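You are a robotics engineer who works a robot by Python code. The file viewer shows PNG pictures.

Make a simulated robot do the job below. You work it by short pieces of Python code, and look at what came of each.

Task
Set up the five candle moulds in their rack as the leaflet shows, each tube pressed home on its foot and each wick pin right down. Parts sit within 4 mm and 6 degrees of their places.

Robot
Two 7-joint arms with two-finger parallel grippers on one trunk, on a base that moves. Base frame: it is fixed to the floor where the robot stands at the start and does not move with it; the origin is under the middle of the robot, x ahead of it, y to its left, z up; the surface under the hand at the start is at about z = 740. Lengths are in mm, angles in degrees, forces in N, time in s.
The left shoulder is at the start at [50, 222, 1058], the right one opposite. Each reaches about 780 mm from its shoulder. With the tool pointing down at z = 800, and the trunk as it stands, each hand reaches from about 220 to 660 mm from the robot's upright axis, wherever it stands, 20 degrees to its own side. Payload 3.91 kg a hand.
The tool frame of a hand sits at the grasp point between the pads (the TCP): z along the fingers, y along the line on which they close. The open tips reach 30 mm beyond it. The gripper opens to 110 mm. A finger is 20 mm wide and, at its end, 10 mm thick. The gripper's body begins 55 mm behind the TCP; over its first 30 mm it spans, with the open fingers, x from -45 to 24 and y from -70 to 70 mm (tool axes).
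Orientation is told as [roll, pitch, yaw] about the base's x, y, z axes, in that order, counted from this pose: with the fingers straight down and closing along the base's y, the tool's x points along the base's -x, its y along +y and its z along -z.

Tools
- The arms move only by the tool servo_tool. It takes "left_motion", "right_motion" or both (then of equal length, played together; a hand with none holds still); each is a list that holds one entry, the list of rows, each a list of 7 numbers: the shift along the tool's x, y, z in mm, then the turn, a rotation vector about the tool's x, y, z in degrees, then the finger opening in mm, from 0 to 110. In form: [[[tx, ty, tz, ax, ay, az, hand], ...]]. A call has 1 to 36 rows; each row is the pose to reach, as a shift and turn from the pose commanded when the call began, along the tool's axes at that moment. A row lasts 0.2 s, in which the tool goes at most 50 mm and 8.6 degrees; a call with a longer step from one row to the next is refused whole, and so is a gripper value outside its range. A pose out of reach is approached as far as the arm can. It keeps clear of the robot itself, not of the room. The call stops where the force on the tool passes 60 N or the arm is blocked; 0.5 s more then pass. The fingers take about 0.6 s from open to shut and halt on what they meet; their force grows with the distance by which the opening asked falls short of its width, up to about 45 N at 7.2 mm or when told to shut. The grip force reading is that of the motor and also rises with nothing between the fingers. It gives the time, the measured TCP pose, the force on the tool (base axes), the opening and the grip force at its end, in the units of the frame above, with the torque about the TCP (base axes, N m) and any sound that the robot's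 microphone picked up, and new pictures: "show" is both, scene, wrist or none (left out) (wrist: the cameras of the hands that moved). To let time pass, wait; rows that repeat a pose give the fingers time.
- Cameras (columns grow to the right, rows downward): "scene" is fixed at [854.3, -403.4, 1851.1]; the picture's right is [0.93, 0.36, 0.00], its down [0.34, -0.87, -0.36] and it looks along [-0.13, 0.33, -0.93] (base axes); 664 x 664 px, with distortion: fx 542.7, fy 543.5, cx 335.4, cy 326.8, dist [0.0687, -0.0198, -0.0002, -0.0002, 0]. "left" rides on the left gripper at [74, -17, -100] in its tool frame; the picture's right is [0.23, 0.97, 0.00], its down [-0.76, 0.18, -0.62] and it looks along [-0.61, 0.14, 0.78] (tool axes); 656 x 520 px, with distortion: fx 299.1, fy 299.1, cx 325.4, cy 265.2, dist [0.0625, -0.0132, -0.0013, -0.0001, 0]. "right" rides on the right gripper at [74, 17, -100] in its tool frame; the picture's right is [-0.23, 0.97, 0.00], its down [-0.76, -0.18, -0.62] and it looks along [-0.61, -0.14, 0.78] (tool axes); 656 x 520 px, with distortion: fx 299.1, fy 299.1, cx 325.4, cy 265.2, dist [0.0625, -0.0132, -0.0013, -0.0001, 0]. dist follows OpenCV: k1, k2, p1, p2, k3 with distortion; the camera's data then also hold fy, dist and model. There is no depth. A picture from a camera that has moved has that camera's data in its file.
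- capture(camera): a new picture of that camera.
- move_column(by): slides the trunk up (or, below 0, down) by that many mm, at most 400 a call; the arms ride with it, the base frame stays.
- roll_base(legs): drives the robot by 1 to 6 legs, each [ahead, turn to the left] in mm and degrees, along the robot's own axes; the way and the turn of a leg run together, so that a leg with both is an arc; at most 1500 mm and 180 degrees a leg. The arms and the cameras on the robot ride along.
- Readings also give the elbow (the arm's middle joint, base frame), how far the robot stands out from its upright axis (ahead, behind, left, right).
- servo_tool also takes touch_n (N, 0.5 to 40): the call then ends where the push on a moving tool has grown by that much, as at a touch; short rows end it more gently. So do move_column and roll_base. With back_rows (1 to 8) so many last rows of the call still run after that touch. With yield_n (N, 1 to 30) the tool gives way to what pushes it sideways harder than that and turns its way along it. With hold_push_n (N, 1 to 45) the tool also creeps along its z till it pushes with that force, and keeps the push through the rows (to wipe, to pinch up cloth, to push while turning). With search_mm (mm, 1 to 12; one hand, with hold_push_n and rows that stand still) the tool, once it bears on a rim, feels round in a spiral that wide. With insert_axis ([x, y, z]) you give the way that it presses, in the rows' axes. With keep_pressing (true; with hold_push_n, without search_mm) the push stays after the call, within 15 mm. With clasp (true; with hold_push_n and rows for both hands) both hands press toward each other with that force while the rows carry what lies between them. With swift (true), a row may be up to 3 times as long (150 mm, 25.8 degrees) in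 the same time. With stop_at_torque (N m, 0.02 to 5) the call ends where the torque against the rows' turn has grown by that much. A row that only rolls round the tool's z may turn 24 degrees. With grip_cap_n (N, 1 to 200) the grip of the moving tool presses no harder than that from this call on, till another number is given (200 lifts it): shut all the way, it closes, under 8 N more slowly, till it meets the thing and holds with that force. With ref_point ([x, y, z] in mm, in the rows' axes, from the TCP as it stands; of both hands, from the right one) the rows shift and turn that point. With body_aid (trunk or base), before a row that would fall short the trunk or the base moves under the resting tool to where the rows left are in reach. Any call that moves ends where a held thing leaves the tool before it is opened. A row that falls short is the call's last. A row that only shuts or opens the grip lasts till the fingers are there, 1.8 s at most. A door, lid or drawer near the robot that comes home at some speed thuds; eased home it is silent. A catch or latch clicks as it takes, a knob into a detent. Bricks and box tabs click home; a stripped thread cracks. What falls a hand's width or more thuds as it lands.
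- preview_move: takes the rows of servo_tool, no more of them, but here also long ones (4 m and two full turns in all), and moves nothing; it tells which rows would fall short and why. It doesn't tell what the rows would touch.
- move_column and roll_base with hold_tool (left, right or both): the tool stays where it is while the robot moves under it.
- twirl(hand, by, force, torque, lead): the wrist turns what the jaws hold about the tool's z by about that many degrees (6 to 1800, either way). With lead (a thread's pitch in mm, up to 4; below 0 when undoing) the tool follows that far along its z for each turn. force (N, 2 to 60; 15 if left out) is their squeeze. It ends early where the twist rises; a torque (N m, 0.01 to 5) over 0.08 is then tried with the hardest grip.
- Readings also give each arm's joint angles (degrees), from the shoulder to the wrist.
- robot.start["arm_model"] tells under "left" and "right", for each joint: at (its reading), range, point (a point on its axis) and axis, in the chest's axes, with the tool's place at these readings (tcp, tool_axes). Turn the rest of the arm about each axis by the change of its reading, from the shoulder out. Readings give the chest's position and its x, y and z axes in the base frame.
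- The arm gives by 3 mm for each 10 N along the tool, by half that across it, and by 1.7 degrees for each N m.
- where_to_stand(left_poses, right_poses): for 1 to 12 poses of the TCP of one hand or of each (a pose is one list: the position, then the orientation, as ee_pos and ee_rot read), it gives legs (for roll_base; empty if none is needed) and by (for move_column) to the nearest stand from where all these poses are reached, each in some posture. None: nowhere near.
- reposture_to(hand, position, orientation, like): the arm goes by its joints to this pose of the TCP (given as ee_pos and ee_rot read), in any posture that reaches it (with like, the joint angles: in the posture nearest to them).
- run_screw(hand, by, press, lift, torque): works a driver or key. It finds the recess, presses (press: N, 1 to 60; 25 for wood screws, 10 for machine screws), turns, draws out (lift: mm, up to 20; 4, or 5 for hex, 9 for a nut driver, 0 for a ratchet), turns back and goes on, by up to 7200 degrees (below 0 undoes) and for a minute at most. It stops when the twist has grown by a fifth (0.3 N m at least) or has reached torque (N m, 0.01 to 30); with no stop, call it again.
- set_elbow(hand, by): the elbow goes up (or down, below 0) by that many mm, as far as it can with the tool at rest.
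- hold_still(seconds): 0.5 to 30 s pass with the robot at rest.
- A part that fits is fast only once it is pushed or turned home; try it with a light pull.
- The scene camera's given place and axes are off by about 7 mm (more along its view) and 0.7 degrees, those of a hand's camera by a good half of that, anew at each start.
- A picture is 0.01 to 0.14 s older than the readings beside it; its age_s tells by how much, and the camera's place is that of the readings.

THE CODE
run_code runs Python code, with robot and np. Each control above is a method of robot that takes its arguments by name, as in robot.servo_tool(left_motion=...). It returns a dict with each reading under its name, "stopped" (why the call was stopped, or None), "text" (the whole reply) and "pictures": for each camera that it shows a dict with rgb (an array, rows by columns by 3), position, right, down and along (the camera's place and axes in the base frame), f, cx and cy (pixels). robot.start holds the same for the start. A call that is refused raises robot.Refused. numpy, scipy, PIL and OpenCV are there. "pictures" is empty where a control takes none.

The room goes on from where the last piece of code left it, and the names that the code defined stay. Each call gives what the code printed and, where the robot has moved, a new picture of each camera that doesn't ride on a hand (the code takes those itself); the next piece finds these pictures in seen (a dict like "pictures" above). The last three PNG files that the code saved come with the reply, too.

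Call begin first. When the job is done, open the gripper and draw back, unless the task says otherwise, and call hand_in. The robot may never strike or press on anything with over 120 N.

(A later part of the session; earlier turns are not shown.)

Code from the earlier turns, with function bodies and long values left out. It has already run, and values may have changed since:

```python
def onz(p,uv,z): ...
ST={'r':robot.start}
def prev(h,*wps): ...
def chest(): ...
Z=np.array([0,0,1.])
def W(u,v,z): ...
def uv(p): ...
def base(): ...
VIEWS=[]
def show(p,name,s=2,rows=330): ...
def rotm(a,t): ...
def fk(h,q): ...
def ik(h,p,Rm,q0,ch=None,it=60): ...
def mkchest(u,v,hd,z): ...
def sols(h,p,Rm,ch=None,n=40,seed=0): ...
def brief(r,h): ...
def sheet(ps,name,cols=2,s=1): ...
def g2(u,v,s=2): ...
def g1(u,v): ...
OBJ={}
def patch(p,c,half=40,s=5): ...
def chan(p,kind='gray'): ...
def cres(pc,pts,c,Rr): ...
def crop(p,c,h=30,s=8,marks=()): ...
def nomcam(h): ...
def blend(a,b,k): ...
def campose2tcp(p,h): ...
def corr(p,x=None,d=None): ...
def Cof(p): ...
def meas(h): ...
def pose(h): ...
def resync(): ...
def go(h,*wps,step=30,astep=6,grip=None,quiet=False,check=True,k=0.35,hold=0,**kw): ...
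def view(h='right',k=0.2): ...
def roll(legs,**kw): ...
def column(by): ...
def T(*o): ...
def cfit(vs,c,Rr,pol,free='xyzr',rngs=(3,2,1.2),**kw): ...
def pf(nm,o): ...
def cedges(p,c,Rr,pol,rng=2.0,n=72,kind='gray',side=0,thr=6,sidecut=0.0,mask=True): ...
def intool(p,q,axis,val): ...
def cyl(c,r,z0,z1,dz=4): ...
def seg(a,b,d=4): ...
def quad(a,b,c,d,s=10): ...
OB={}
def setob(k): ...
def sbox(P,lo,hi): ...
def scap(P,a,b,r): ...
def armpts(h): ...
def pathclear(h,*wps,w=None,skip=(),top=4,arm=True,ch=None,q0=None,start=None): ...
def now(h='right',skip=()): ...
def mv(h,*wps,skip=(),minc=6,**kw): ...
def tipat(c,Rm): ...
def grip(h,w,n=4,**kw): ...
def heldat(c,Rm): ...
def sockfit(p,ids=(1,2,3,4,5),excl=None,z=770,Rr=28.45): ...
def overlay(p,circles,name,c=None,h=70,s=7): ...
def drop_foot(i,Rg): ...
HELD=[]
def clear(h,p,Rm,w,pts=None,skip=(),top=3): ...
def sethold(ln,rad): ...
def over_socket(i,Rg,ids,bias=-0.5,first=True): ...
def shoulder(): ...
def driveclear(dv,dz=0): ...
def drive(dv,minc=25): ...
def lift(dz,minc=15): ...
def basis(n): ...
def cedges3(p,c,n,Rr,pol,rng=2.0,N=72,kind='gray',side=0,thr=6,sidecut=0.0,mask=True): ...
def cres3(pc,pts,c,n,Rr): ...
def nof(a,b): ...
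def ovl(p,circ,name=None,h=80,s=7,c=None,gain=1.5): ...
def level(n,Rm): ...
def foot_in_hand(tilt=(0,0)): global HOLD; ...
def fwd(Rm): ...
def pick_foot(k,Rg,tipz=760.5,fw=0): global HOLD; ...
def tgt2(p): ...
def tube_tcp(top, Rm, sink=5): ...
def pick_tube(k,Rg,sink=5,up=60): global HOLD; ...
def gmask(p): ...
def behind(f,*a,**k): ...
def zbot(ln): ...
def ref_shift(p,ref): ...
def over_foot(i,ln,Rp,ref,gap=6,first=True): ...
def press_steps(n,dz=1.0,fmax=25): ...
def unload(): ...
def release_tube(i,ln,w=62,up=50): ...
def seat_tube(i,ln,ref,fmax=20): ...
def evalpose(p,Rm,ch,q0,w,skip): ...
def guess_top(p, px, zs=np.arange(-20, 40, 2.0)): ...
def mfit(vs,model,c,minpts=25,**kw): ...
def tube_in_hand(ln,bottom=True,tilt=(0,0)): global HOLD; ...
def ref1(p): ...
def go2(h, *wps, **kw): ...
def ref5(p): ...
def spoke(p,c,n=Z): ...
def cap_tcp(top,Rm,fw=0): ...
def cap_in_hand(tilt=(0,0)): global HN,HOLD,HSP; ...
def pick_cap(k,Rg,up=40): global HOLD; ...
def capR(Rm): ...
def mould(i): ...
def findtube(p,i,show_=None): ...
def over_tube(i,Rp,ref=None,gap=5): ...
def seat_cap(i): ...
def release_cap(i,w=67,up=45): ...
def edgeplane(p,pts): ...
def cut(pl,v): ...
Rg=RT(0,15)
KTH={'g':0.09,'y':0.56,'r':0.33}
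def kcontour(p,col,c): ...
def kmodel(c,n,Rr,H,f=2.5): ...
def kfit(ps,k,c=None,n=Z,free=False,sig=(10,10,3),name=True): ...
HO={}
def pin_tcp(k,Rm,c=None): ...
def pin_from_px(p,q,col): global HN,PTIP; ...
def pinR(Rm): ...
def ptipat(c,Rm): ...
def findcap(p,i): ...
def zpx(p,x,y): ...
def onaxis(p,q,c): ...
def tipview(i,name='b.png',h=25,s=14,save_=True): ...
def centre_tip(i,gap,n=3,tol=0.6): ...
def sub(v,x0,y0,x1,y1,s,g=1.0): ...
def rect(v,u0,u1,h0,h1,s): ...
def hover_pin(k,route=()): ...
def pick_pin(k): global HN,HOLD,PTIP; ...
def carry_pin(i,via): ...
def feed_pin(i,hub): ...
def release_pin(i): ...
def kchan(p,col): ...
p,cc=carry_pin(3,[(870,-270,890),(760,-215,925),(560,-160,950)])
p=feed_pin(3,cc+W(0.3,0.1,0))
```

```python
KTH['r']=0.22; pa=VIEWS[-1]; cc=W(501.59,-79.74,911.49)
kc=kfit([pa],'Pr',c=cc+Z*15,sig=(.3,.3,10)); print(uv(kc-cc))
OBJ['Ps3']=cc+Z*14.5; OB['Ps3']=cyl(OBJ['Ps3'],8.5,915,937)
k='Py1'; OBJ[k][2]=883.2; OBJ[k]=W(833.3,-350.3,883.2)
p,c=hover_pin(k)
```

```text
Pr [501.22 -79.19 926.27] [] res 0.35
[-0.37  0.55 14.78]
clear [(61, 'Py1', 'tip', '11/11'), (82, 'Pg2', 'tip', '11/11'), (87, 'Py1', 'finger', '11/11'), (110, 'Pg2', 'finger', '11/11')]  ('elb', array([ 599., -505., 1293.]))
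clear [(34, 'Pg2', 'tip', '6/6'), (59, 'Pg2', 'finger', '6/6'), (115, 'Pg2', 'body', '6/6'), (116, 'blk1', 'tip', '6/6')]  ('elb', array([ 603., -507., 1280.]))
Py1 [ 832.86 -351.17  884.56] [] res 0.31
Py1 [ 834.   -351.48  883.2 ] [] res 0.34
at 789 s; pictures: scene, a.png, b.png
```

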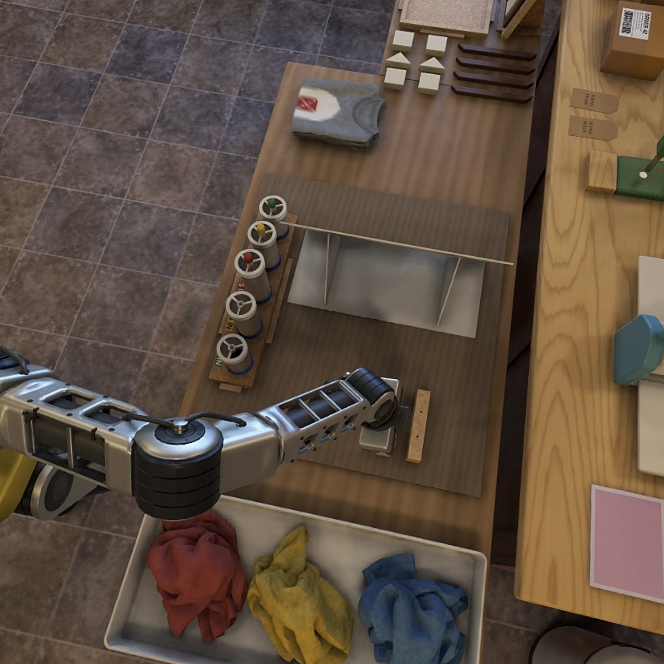

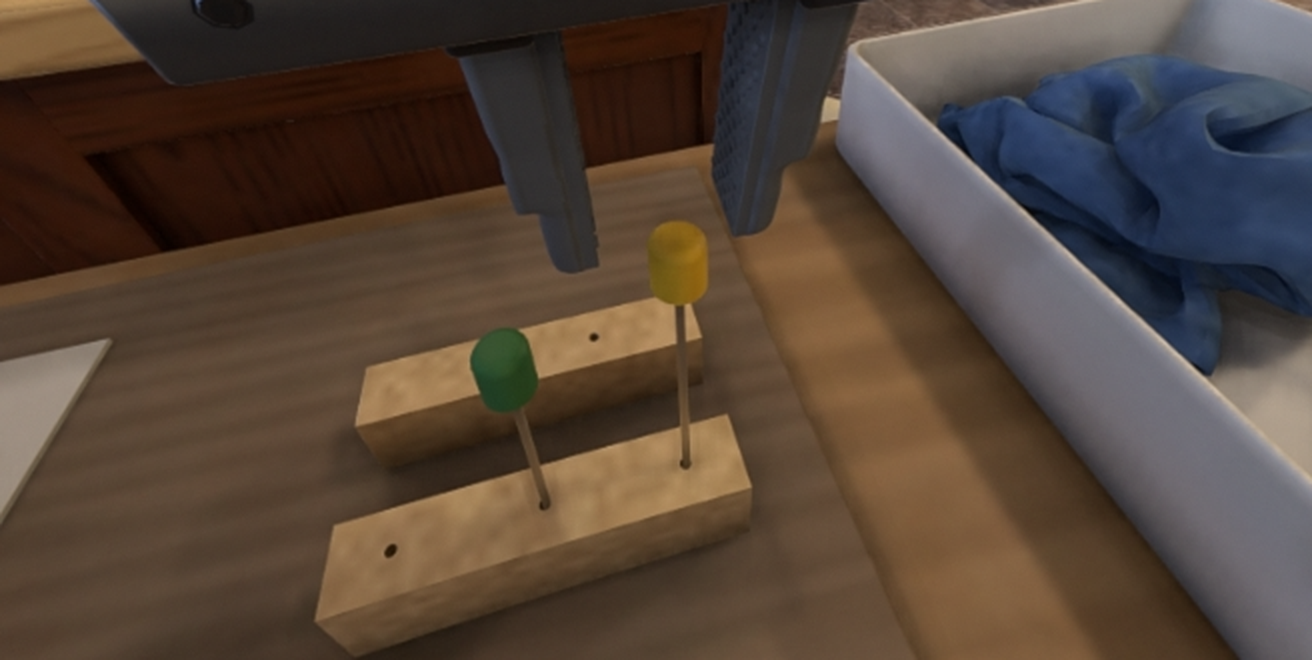

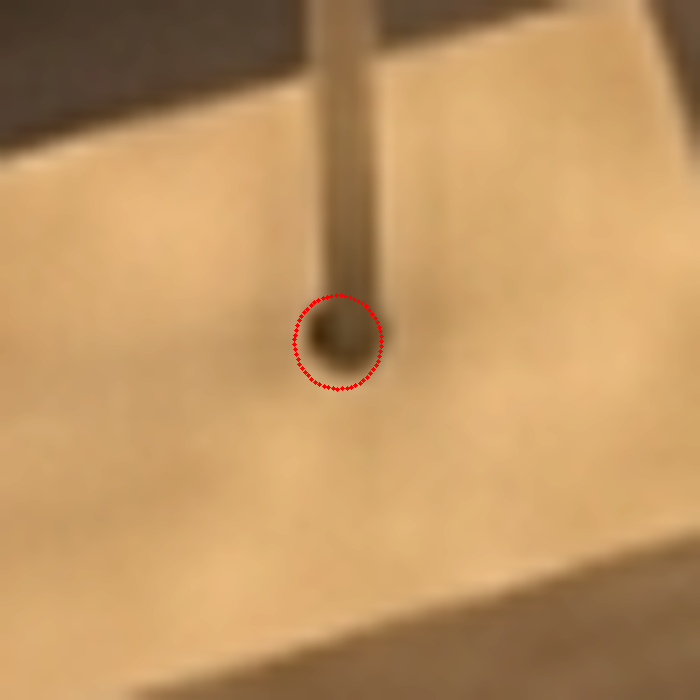

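```python
HO[k]=onz(corr(p),zpx(p,347,331),783.5); OBJ[k]=c; print(uv(HO[k]))
p=pick_pin(k)
```

```text
[ 830.24 -348.13  783.5 ]
clear [(17, 'Pg2', 'tip', '2/2'), (39, 'Pg2', 'finger', '2/2'), (93, 'Pg2', 'body', '2/2'), (94, 'blk1', 'tip', '2/2')]  ('elb', array([ 607., -499., 1268.]))
right t 790.9 uvz [ 826.47 -349.63  907.9 ] rot [0.1, -14.9, 9.2] F [ 0.1 -0.  -0.2] T [0.01, 0.0, 0.0] w 31.3 gf 0.1 elb [ 607. -496. 1267.] q [  32.  109.  -83.   76.  -71.   40. -123.] stop: None
Py1 [ 833.07 -351.37  883.21] [] res 0.37
knob in tool [ 0.5 -2.6 25.7] hole [ 29.8   0.7 121. ]
right t 792.7 uvz [ 826.48 -349.53  907.6 ] rot [0.0, -14.9, 9.2] F [-0.   0.4 -0.2] T [-0.02, -0.01, 0.0] w 14.8 gf 9.8 elb [ 607. -496. 1267.] q [  32.  109.  -83.   76.  -71.   40. -123.] stop: None
right t 793.4 uvz [ 826.48 -349.53  907.6 ] rot [0.0, -14.9, 9.2] F [ 0.1  0.3 -0.6] T [-0.01, 0.01, 0.0] w 14.6 gf 26.5 elb [ 607. -496. 1267.] q [  32.  109.  -83.   76.  -71.   40. -123.] stop: None
axis [ 3.79 -0.05 99.93]
right t 795.2 uvz [ 827.67 -349.12  928.2 ] rot [0.0, -14.9, 9.2] F [ 0.2 -0.5  0.2] T [-0.01, -0.03, -0.01] w 14.6 gf 27.0 elb [ 602. -506. 1282.] q [  32.  111.  -81.   77.  -71.   43. -123.] stop: None
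right t 797.4 uvz [ 828.16 -348.59  954.4 ] rot [0.0, -14.9, 9.2] F [ 0.9 -0.3 -0.6] T [0.0, 0.01, 0.0] w 14.6 gf 26.8 elb [ 598. -514. 1293.] q [  32.  114.  -79.   78.  -70.   46. -124.] stop: None
at 797 s; pictures: scene, a.png, b.png
```

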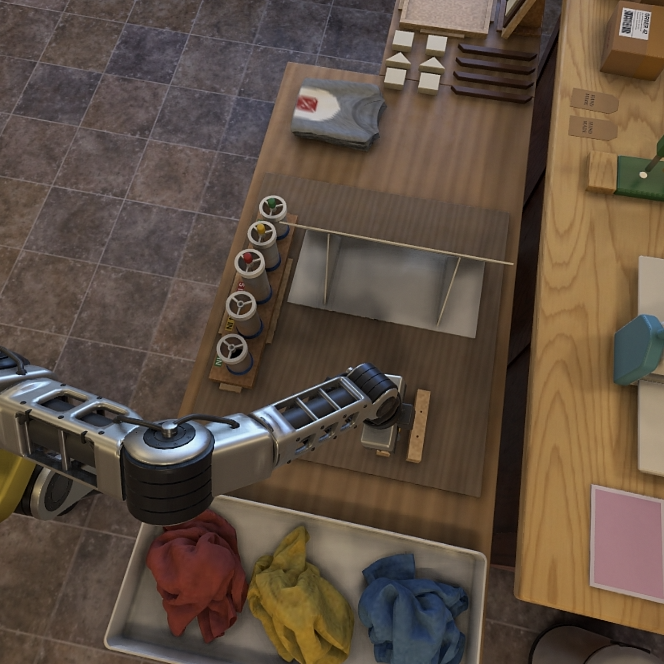

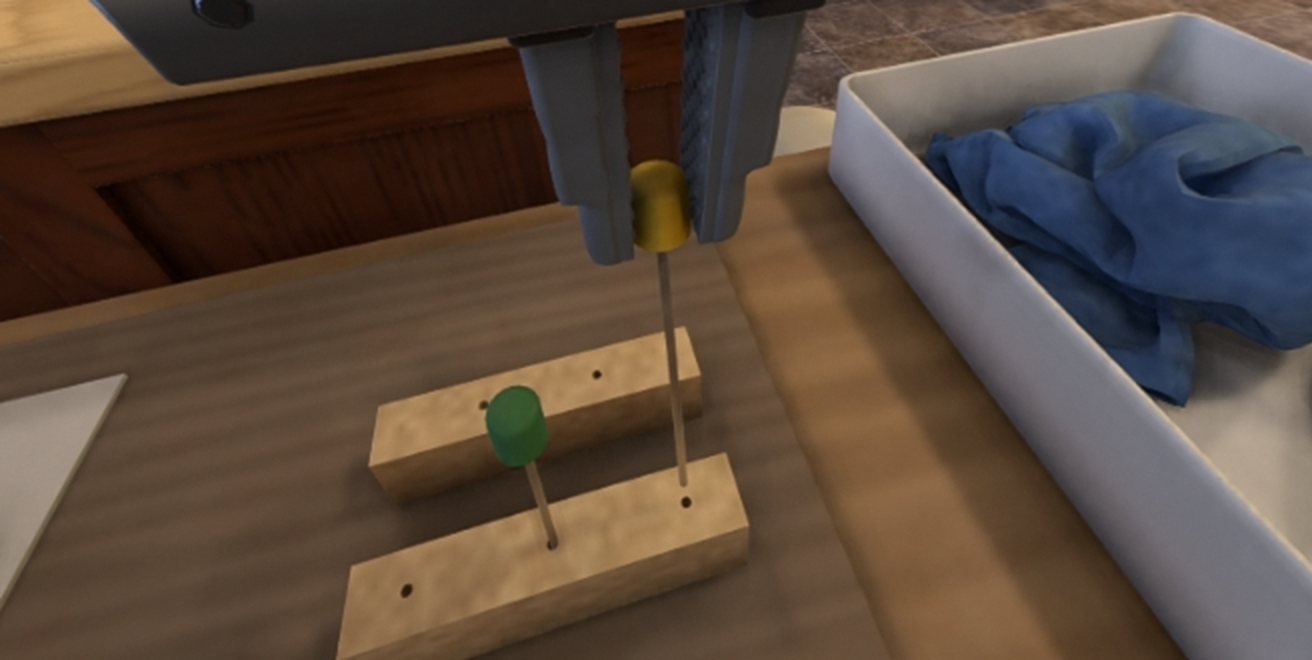

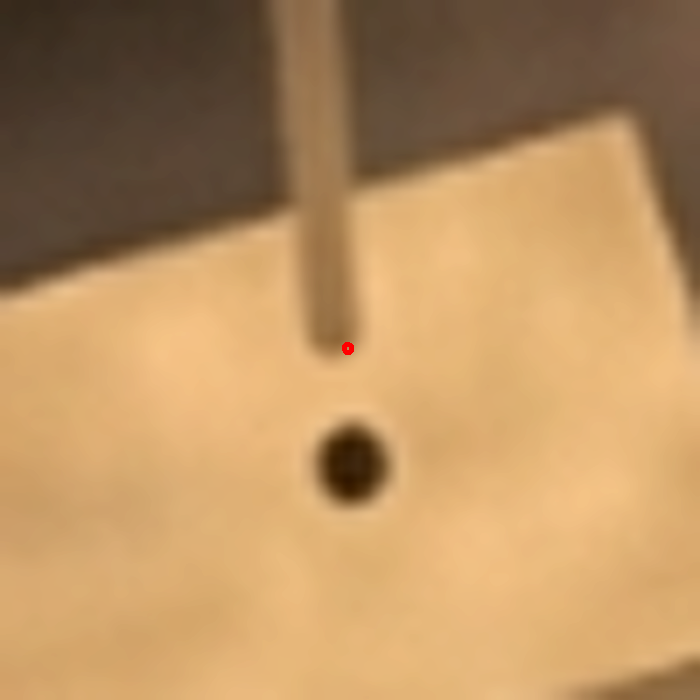

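```python
HOLD=np.array([0.2,0,25.2]); pin_from_px(p,zpx(p,334,336),'y')
p,cc=carry_pin(4,[(760,-330,900),(580,-210,925)])
```

```text
tip in tool [ 39.2   0.6 153.3] lean u,v [ 2.01 -0.26] tip [ 829.97 -348.4   796.11]
clear [(24, 'blk1', 'held', '1/33'), (31, 'Pg2', 'held', '5/33'), (33, 'Ws4', 'held', '31/33'), (38, 'Ts4', 'held', '31/33')]  ('elb', array([ 531., -394., 1400.]))
cap 4 top [ 502.18 -161.38  886.06] lean u,v [ 0.02 -0.01] res 0.14 [69, 66]
tip-hub [-0.85 -0.97 27.55] lean [-0.02  0.13]
cap 4 top [ 502.43 -162.64  885.97] lean u,v [ 0.06 -0.  ] res 0.13 [68, 65]
tip-hub [0.09 1.7  5.87] lean [ 0.05 -0.1 ]
cap 4 top [ 501.74 -162.73  885.92] lean u,v [0.08 0.01] res 0.15 [69, 65]
tip-hub [0.46 0.11 5.64] lean [ 0.07 -0.09]
at 804 s; pictures: scene, b.png, a.png
```

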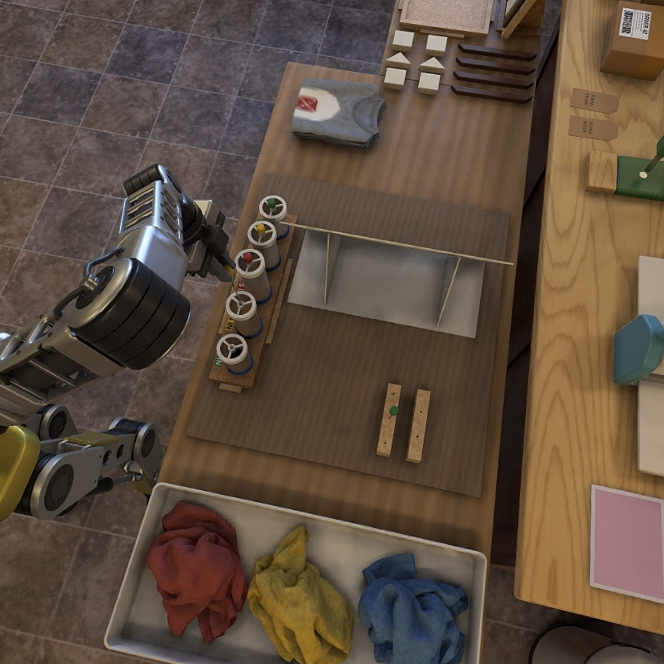

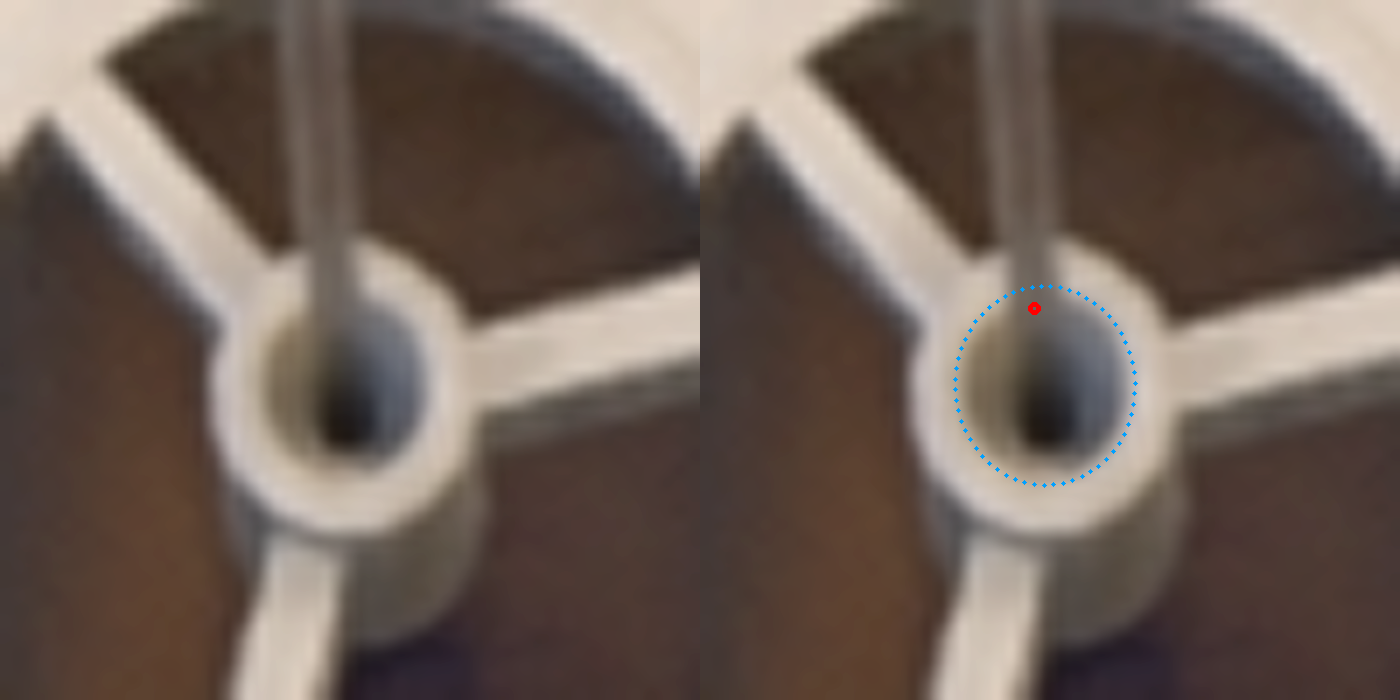

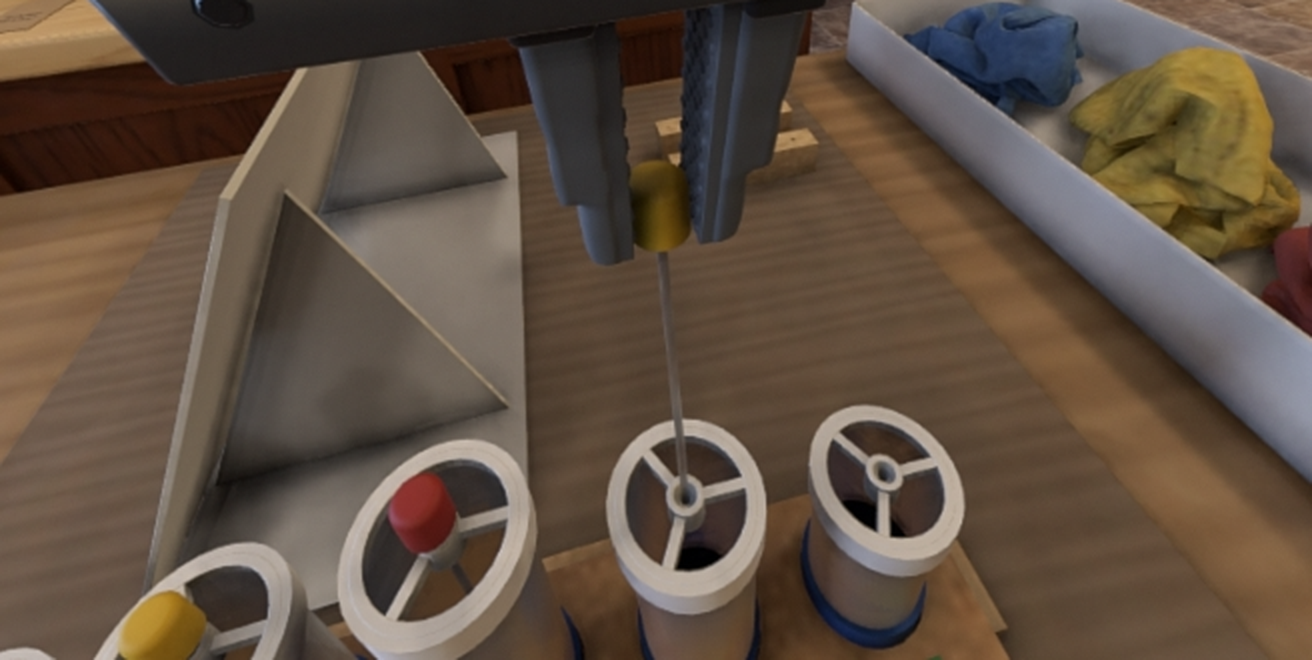

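```python
Rp=pinR(pose('right')[1]); o=pathclear('right',(heldat(cc+Z*12,Rp),Rp),w=30,skip=('Ws4','Ts4','Fs4','rack')); assert o[0][0]>10
p=feed_pin(4,cc+W(0.4,0.1,0))
```

```text
clear [(27, 'Ws3', 'finger', '9/9'), (29, 'Ws3', 'tip', '9/9'), (31, 'Ts3', 'finger', '9/9'), (32, 'Ts3', 'tip', '9/9')]  ('elb', array([ 544., -312., 1329.]))
right t 806.9 uvz [ 494.81 -161.99 1024.  ] rot [-0.6, -17.0, 9.8] F [-0.3 -0.5 -0.3] T [-0.01, 0.0, -0.01] w 14.6 gf 26.3 elb [ 546. -370. 1373.] q [-22. 130.   2. 121. -82.  63. -50.] stop: None
cap 4 top [ 503.07 -162.93  886.03] lean u,v [ 0.05 -0.02] res 0.16 [69, 65]
tip-hub [ -0.83   0.08 -22.28] lean [-0.01  0.15]
right t 810.7 uvz [ 495.93 -162.58  956.6 ] rot [-0.6, -17.0, 9.8] F [-0.3 -1.1 -0.8] T [-0.05, 0.03, 0.0] w 14.6 gf 26.5 elb [ 549. -327. 1346.] q [-36. 130.   3. 119. -90.  54. -42.] stop: None
cap 4 top [ 503.87 -162.99  885.99] lean u,v [ 0.03 -0.02] res 0.2 [50, 63]
tip-hub [ -0.95   0.03 -89.13] lean [-0.03  0.16]
right t 813.3 uvz [ 495.46 -161.79  941.1 ] rot [-0.2, -16.9, 9.6] F [ 1.  -0.7 -0.4] T [0.01, 0.0, 0.02] w 14.6 gf 26.3 elb [ 544. -321. 1340.] q [-40. 130.   4. 119. -94.  52. -40.] stop: stopped in row 10 (right hand): the force on the tool changed by as much as was asked; the commanded pose now lies on the row's line, as far along as the tool got
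knob above cap rim [-0.97  0.9  30.93]
at 813 s; pictures: scene, b.png, a.png
```

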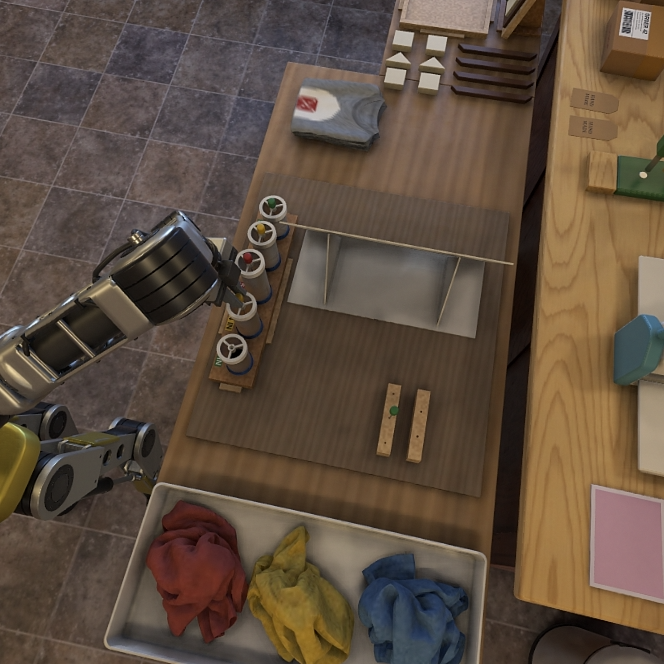

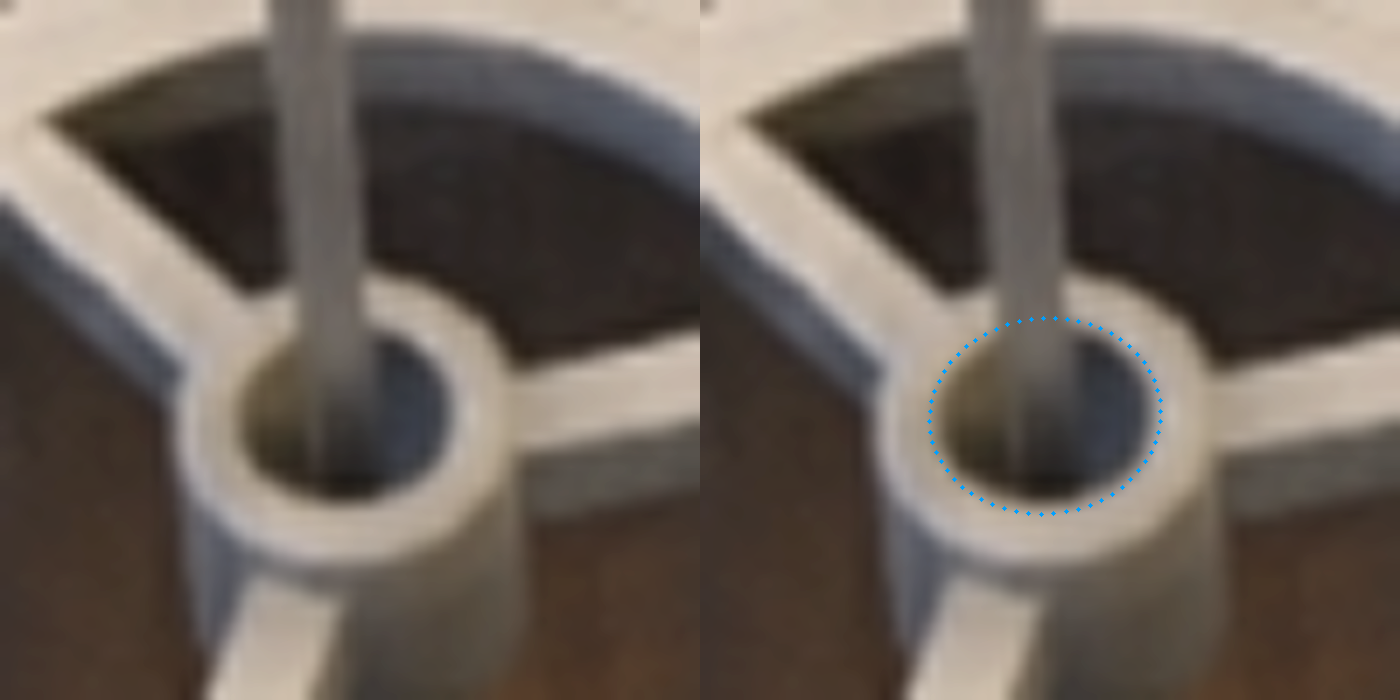

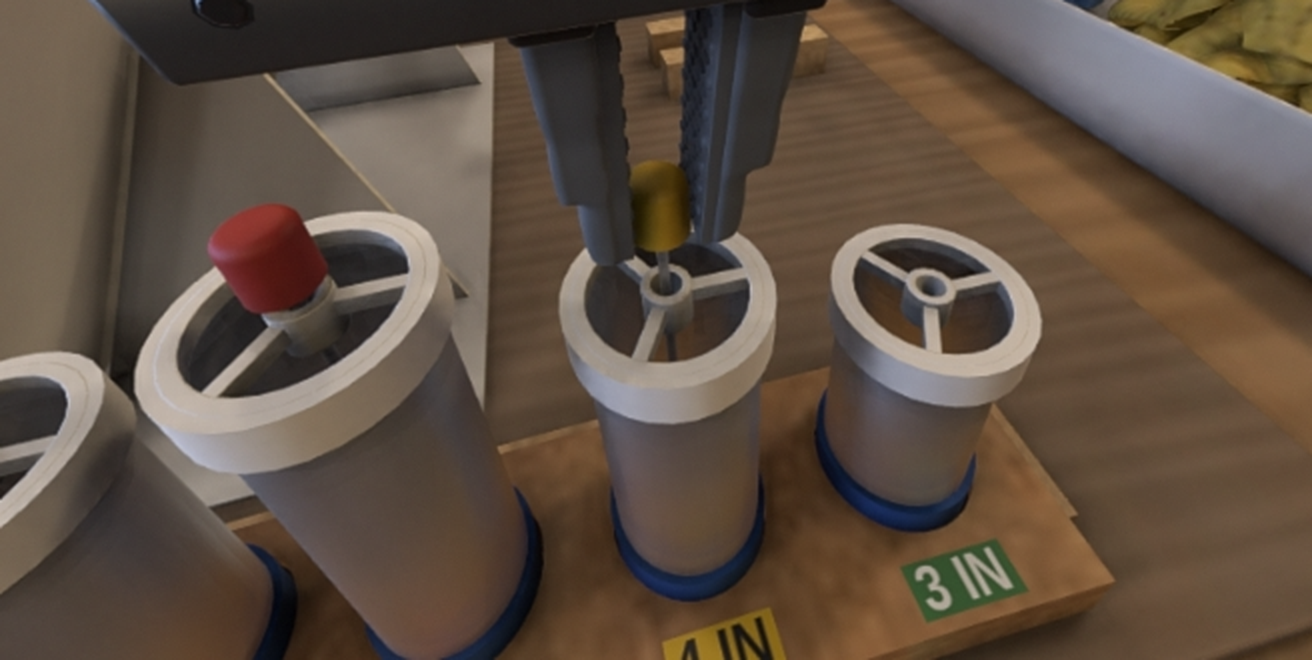

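```python
r=grip('right',22,n=4); print([l for l in r['text'].split('\n') if 'sound' in l or 'heard' in l])
p=view(); show(p,'a.png'); cc=findcap(p,4); kc=kfit([p],k,c=cc+Z*22,sig=(.3,.3,20)); print(uv(kc-cc))
```

```text
right t 814.4 uvz [ 495.46 -161.79  941.1 ] rot [-0.2, -16.9, 9.6] F [-0.2 -0.3  0.2] T [0.0, 0.0, 0.02] w 22.7 gf 0.0 elb [ 544. -321. 1340.] q [-40. 130.   4. 119. -94.  52. -40.] stop: None
[]
cap 4 top [ 504.05 -162.57  886.45] lean u,v [0.04 0.07] res 0.22 [35, 39]
Py1 [ 504.29 -162.61  901.03] [] res 1.34
[ 0.25 -0.04 14.58]
at 814 s; pictures: scene, a.png
```

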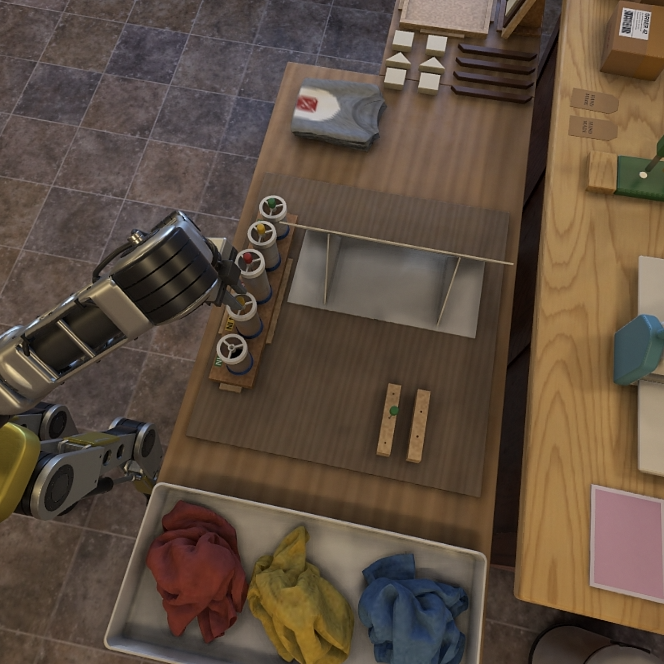

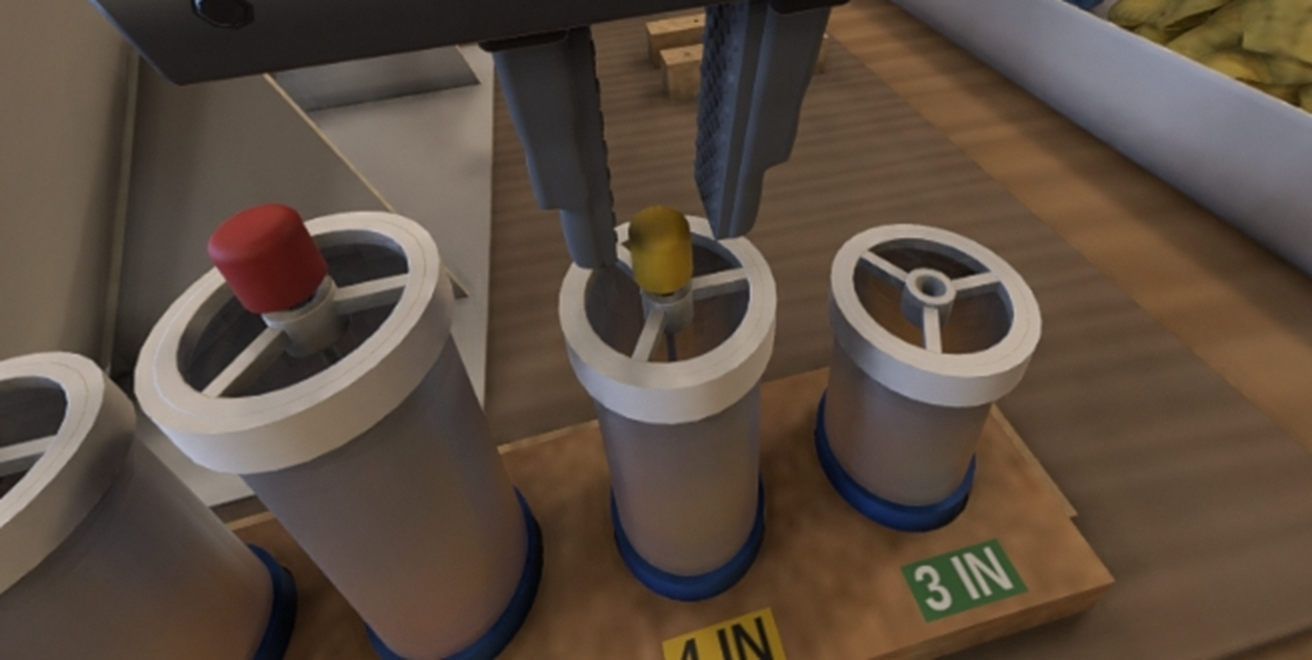

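```python
HELD.clear(); OBJ['Ps4']=kc; OB['Ps4']=cyl(kc,8.5,kc[2]-10,kc[2]+10)
p0,R1=pose('right'); go('right',(p0+[0,0,45],R1),step=10,quiet=True)
k='Pg2'; OBJ[k][2]=858.1
p,c=hover_pin(k,[(W(560,-210,1010),Rg)])
```

```text
clear [(47, 'Ps4', 'tip', '1/24'), (59, 'Ws3', 'tip', '1/24'), (60, 'Pg2', 'tip', '24/24'), (60, 'Ps3', 'tip', '1/24')]  ('elb', array([ 607., -454., 1279.]))
clear [(91, 'blk1', 'tip', '6/6'), (101, 'blk2', 'tip', '6/6'), (117, 'blk1', 'finger', '6/6'), (129, 'blk2', 'finger', '6/6')]  ('elb', array([ 611., -459., 1262.]))
Pg2 [ 832.54 -300.73  857.64] [] res 0.31
Pg2 [ 832.28 -300.74  858.1 ] [] res 0.18
at 822 s; pictures: scene, a.png, b.png
```

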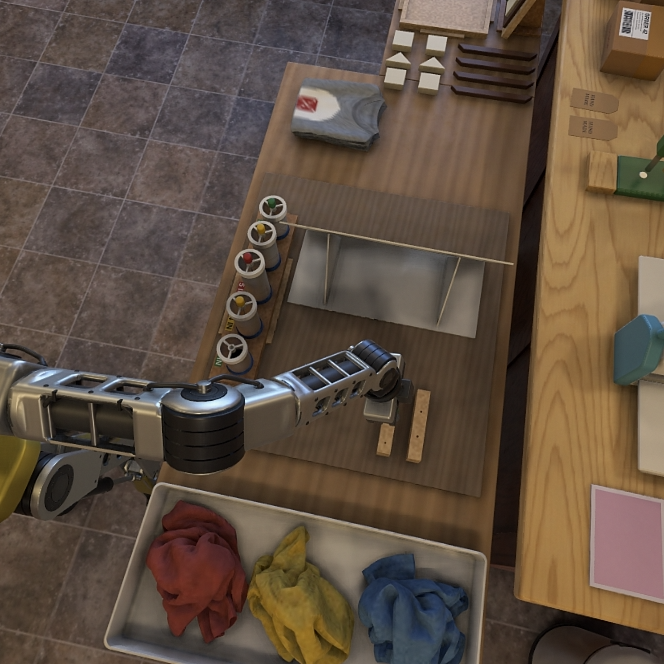

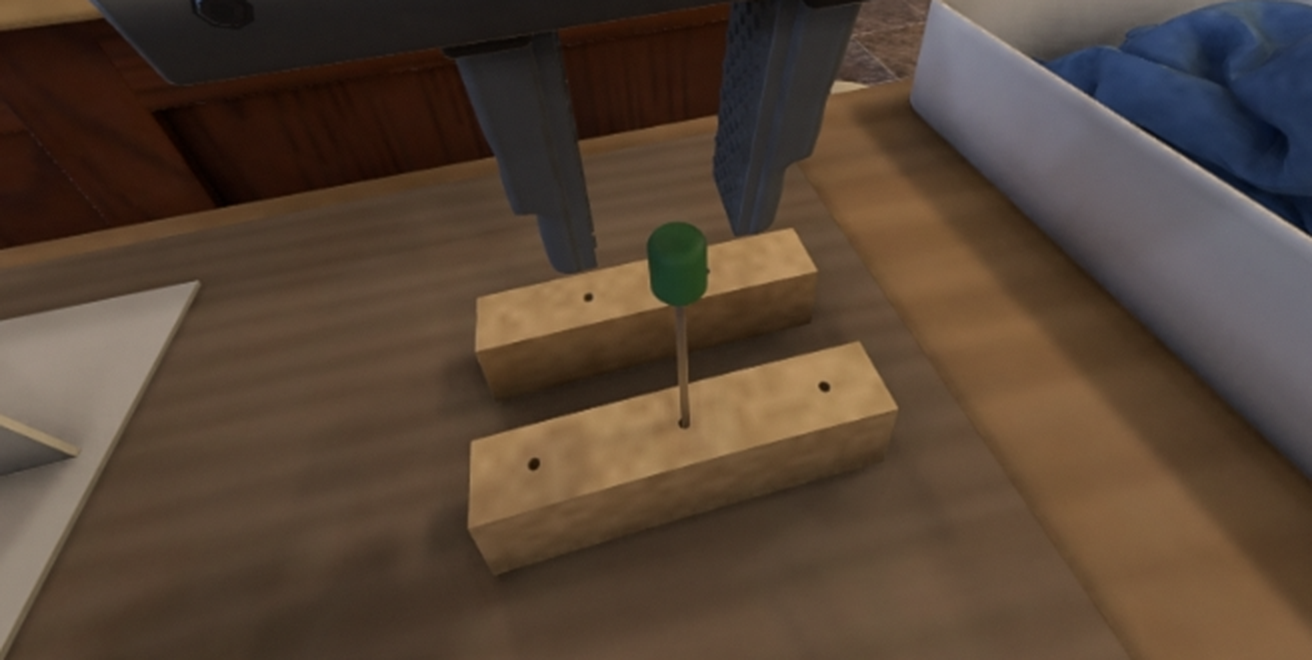

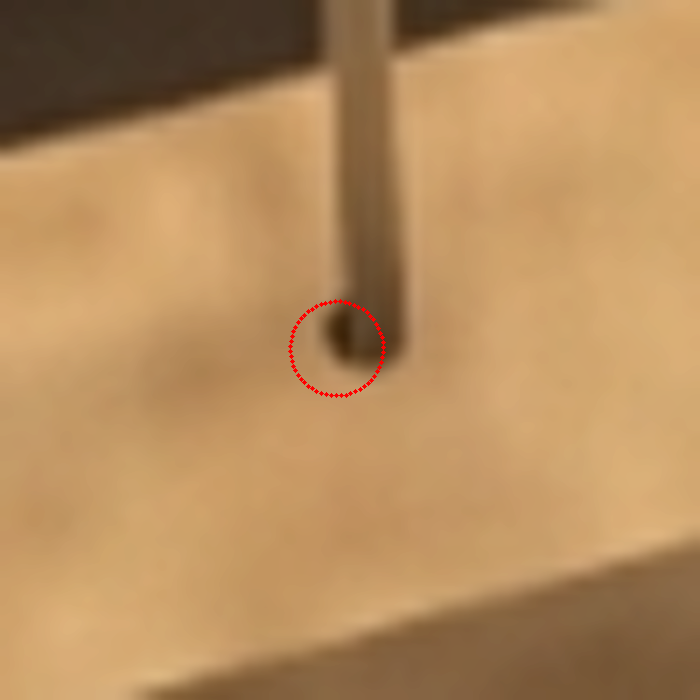

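```python
HO[k]=onz(corr(p),zpx(p,367,330),783.5); OBJ[k]=c; print(uv(HO[k]))
p=pick_pin(k)
```

```text
[ 829.61 -298.67  783.5 ]
clear [(69, 'blk1', 'tip', '2/2'), (81, 'blk2', 'tip', '2/2'), (95, 'blk1', 'finger', '2/2'), (108, 'blk2', 'finger', '2/2')]  ('elb', array([ 613., -455., 1246.]))
right t 823.7 uvz [ 826.92 -298.38  882.8 ] rot [0.0, -15.1, 9.8] F [ 0.4  0.4 -0.1] T [-0.03, 0.04, 0.01] w 32.5 gf 0.1 elb [ 614. -456. 1244.] q [   8.  101.  -60.   69.  -70.   40. -120.] stop: None
Pg2 [ 831.9 -300.7  858.1] [] res 0.22
knob in tool [ 1.  -2.  25.6] hole [22.9  0.1 96.9]
right t 825.2 uvz [ 827.05 -298.2   883.  ] rot [0.1, -15.1, 9.3] F [ 1.4  0.7 -0.2] T [0.02, 0.02, -0.02] w 14.8 gf 11.7 elb [ 614. -456. 1244.] q [   8.  101.  -60.   69.  -71.   40. -119.] stop: None
right t 825.7 uvz [ 827.15 -298.22  883.1 ] rot [0.1, -15.1, 9.3] F [ 0.5  0.2 -0.2] T [0.01, 0.02, 0.0] w 14.6 gf 21.4 elb [ 614. -456. 1244.] q [   8.  101.  -60.   69.  -71.   40. -119.] stop: None
axis [ 3.59 -0.07 99.94]
right t 827.5 uvz [ 827.25 -298.24  903.4 ] rot [0.0, -15.1, 9.3] F [-0.1  0.4  0.7] T [0.02, 0.03, -0.01] w 14.6 gf 22.0 elb [ 608. -458. 1259.] q [   8.  104.  -60.   71.  -69.   42. -120.] stop: None
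right t 829.7 uvz [ 828.51 -298.55  929.8 ] rot [0.0, -15.1, 9.3] F [0.3 0.6 0.5] T [0.0, 0.05, 0.02] w 14.6 gf 22.0 elb [ 607. -461. 1274.] q [  10.  108.  -60.   72.  -67.   44. -121.] stop: None
at 830 s; pictures: scene, a.png, b.png
```

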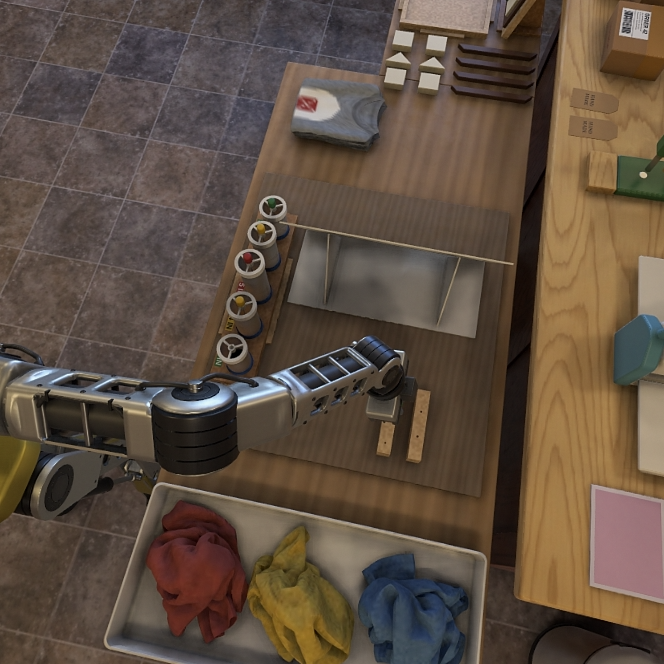

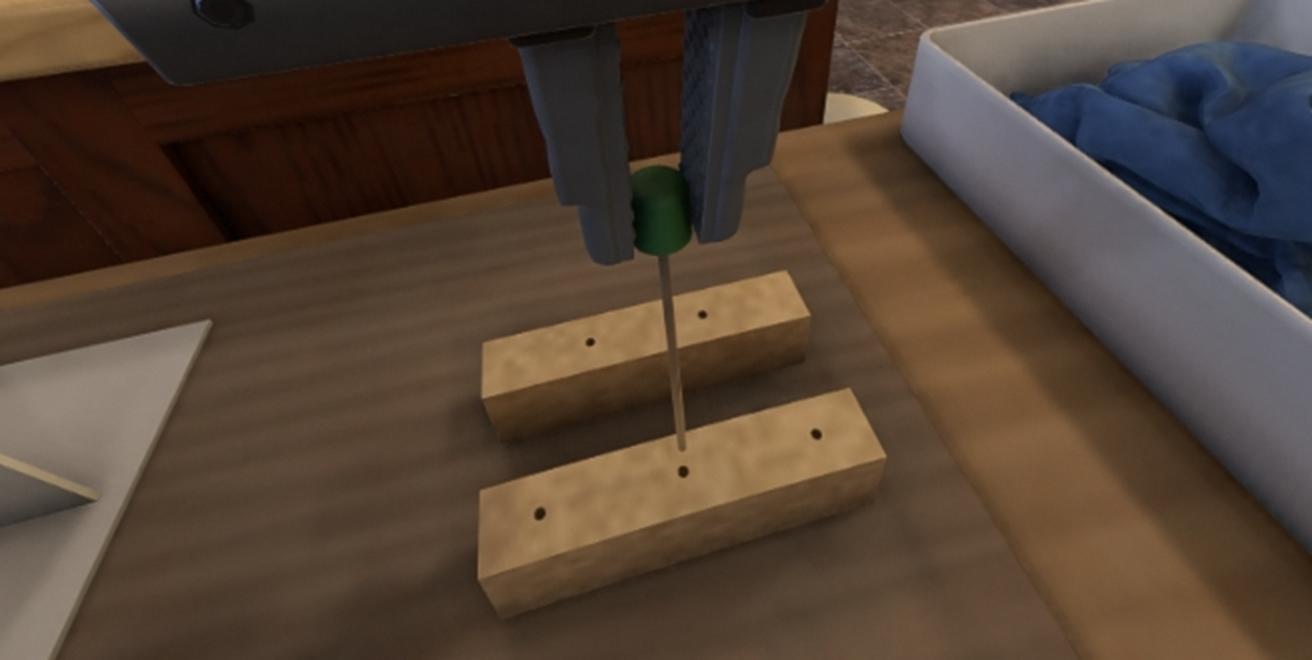

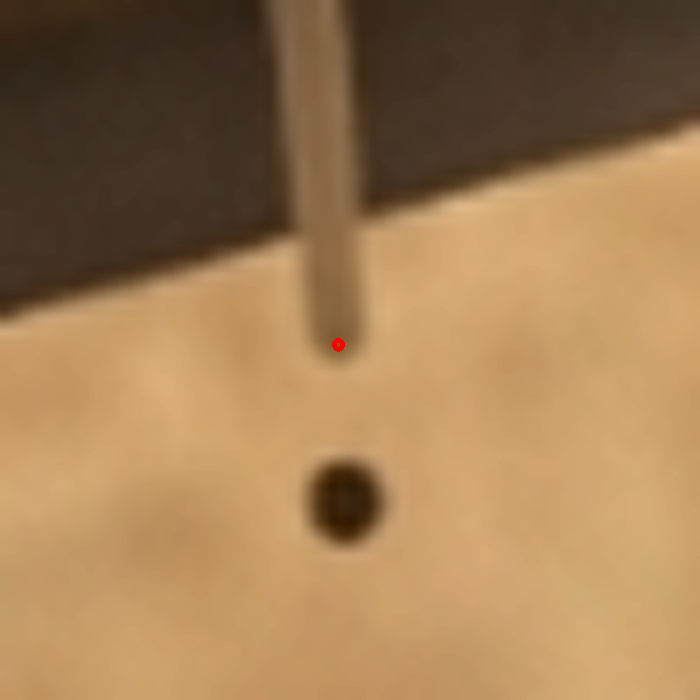

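```python
pin_from_px(p,zpx(p,337,339),'g')
p,cc=carry_pin(5,[(760,-290,880),(590,-260,900)])
Rp=pinR(pose('right')[1]); o=pathclear('right',(heldat(cc+Z*10,Rp),Rp),w=30,skip=('Ws5','Ts5','Fs5','rack')); prev('right',(heldat(cc+Z*10,Rp),Rp))
```

```text
tip in tool [ 32.7  -0.  129.3] lean u,v [ 1.89 -0.  ] tip [ 830.42 -298.6   795.83]
clear [(24, 'blk1', 'held', '1/29'), (33, 'Ws5', 'held', '27/29'), (38, 'Ts5', 'held', '27/29'), (50, 'blk2', 'held', '1/29')]  ('elb', array([ 486., -405., 1443.]))
cap 5 top [ 503.16 -243.86  860.93] lean u,v [ 0.14 -0.01] res 0.14 [69, 66]
tip-hub [-1.18 -2.93 28.09] lean [0.01 0.16]
cap 5 top [ 503.5  -244.31  860.72] lean u,v [0.17 0.  ] res 0.16 [69, 67]
tip-hub [-0.24  0.79  6.25] lean [ 0.07 -0.07]
clear [(25, 'Ws4', 'finger', '7/7'), (28, 'Ws4', 'tip', '6/7'), (30, 'Ts4', 'finger', '7/7'), (31, 'Ts4', 'tip', '6/7')]  ('elb', array([ 585., -367., 1298.]))
every row is in reach
at 835 s; pictures: scene, b.png, a.png
```

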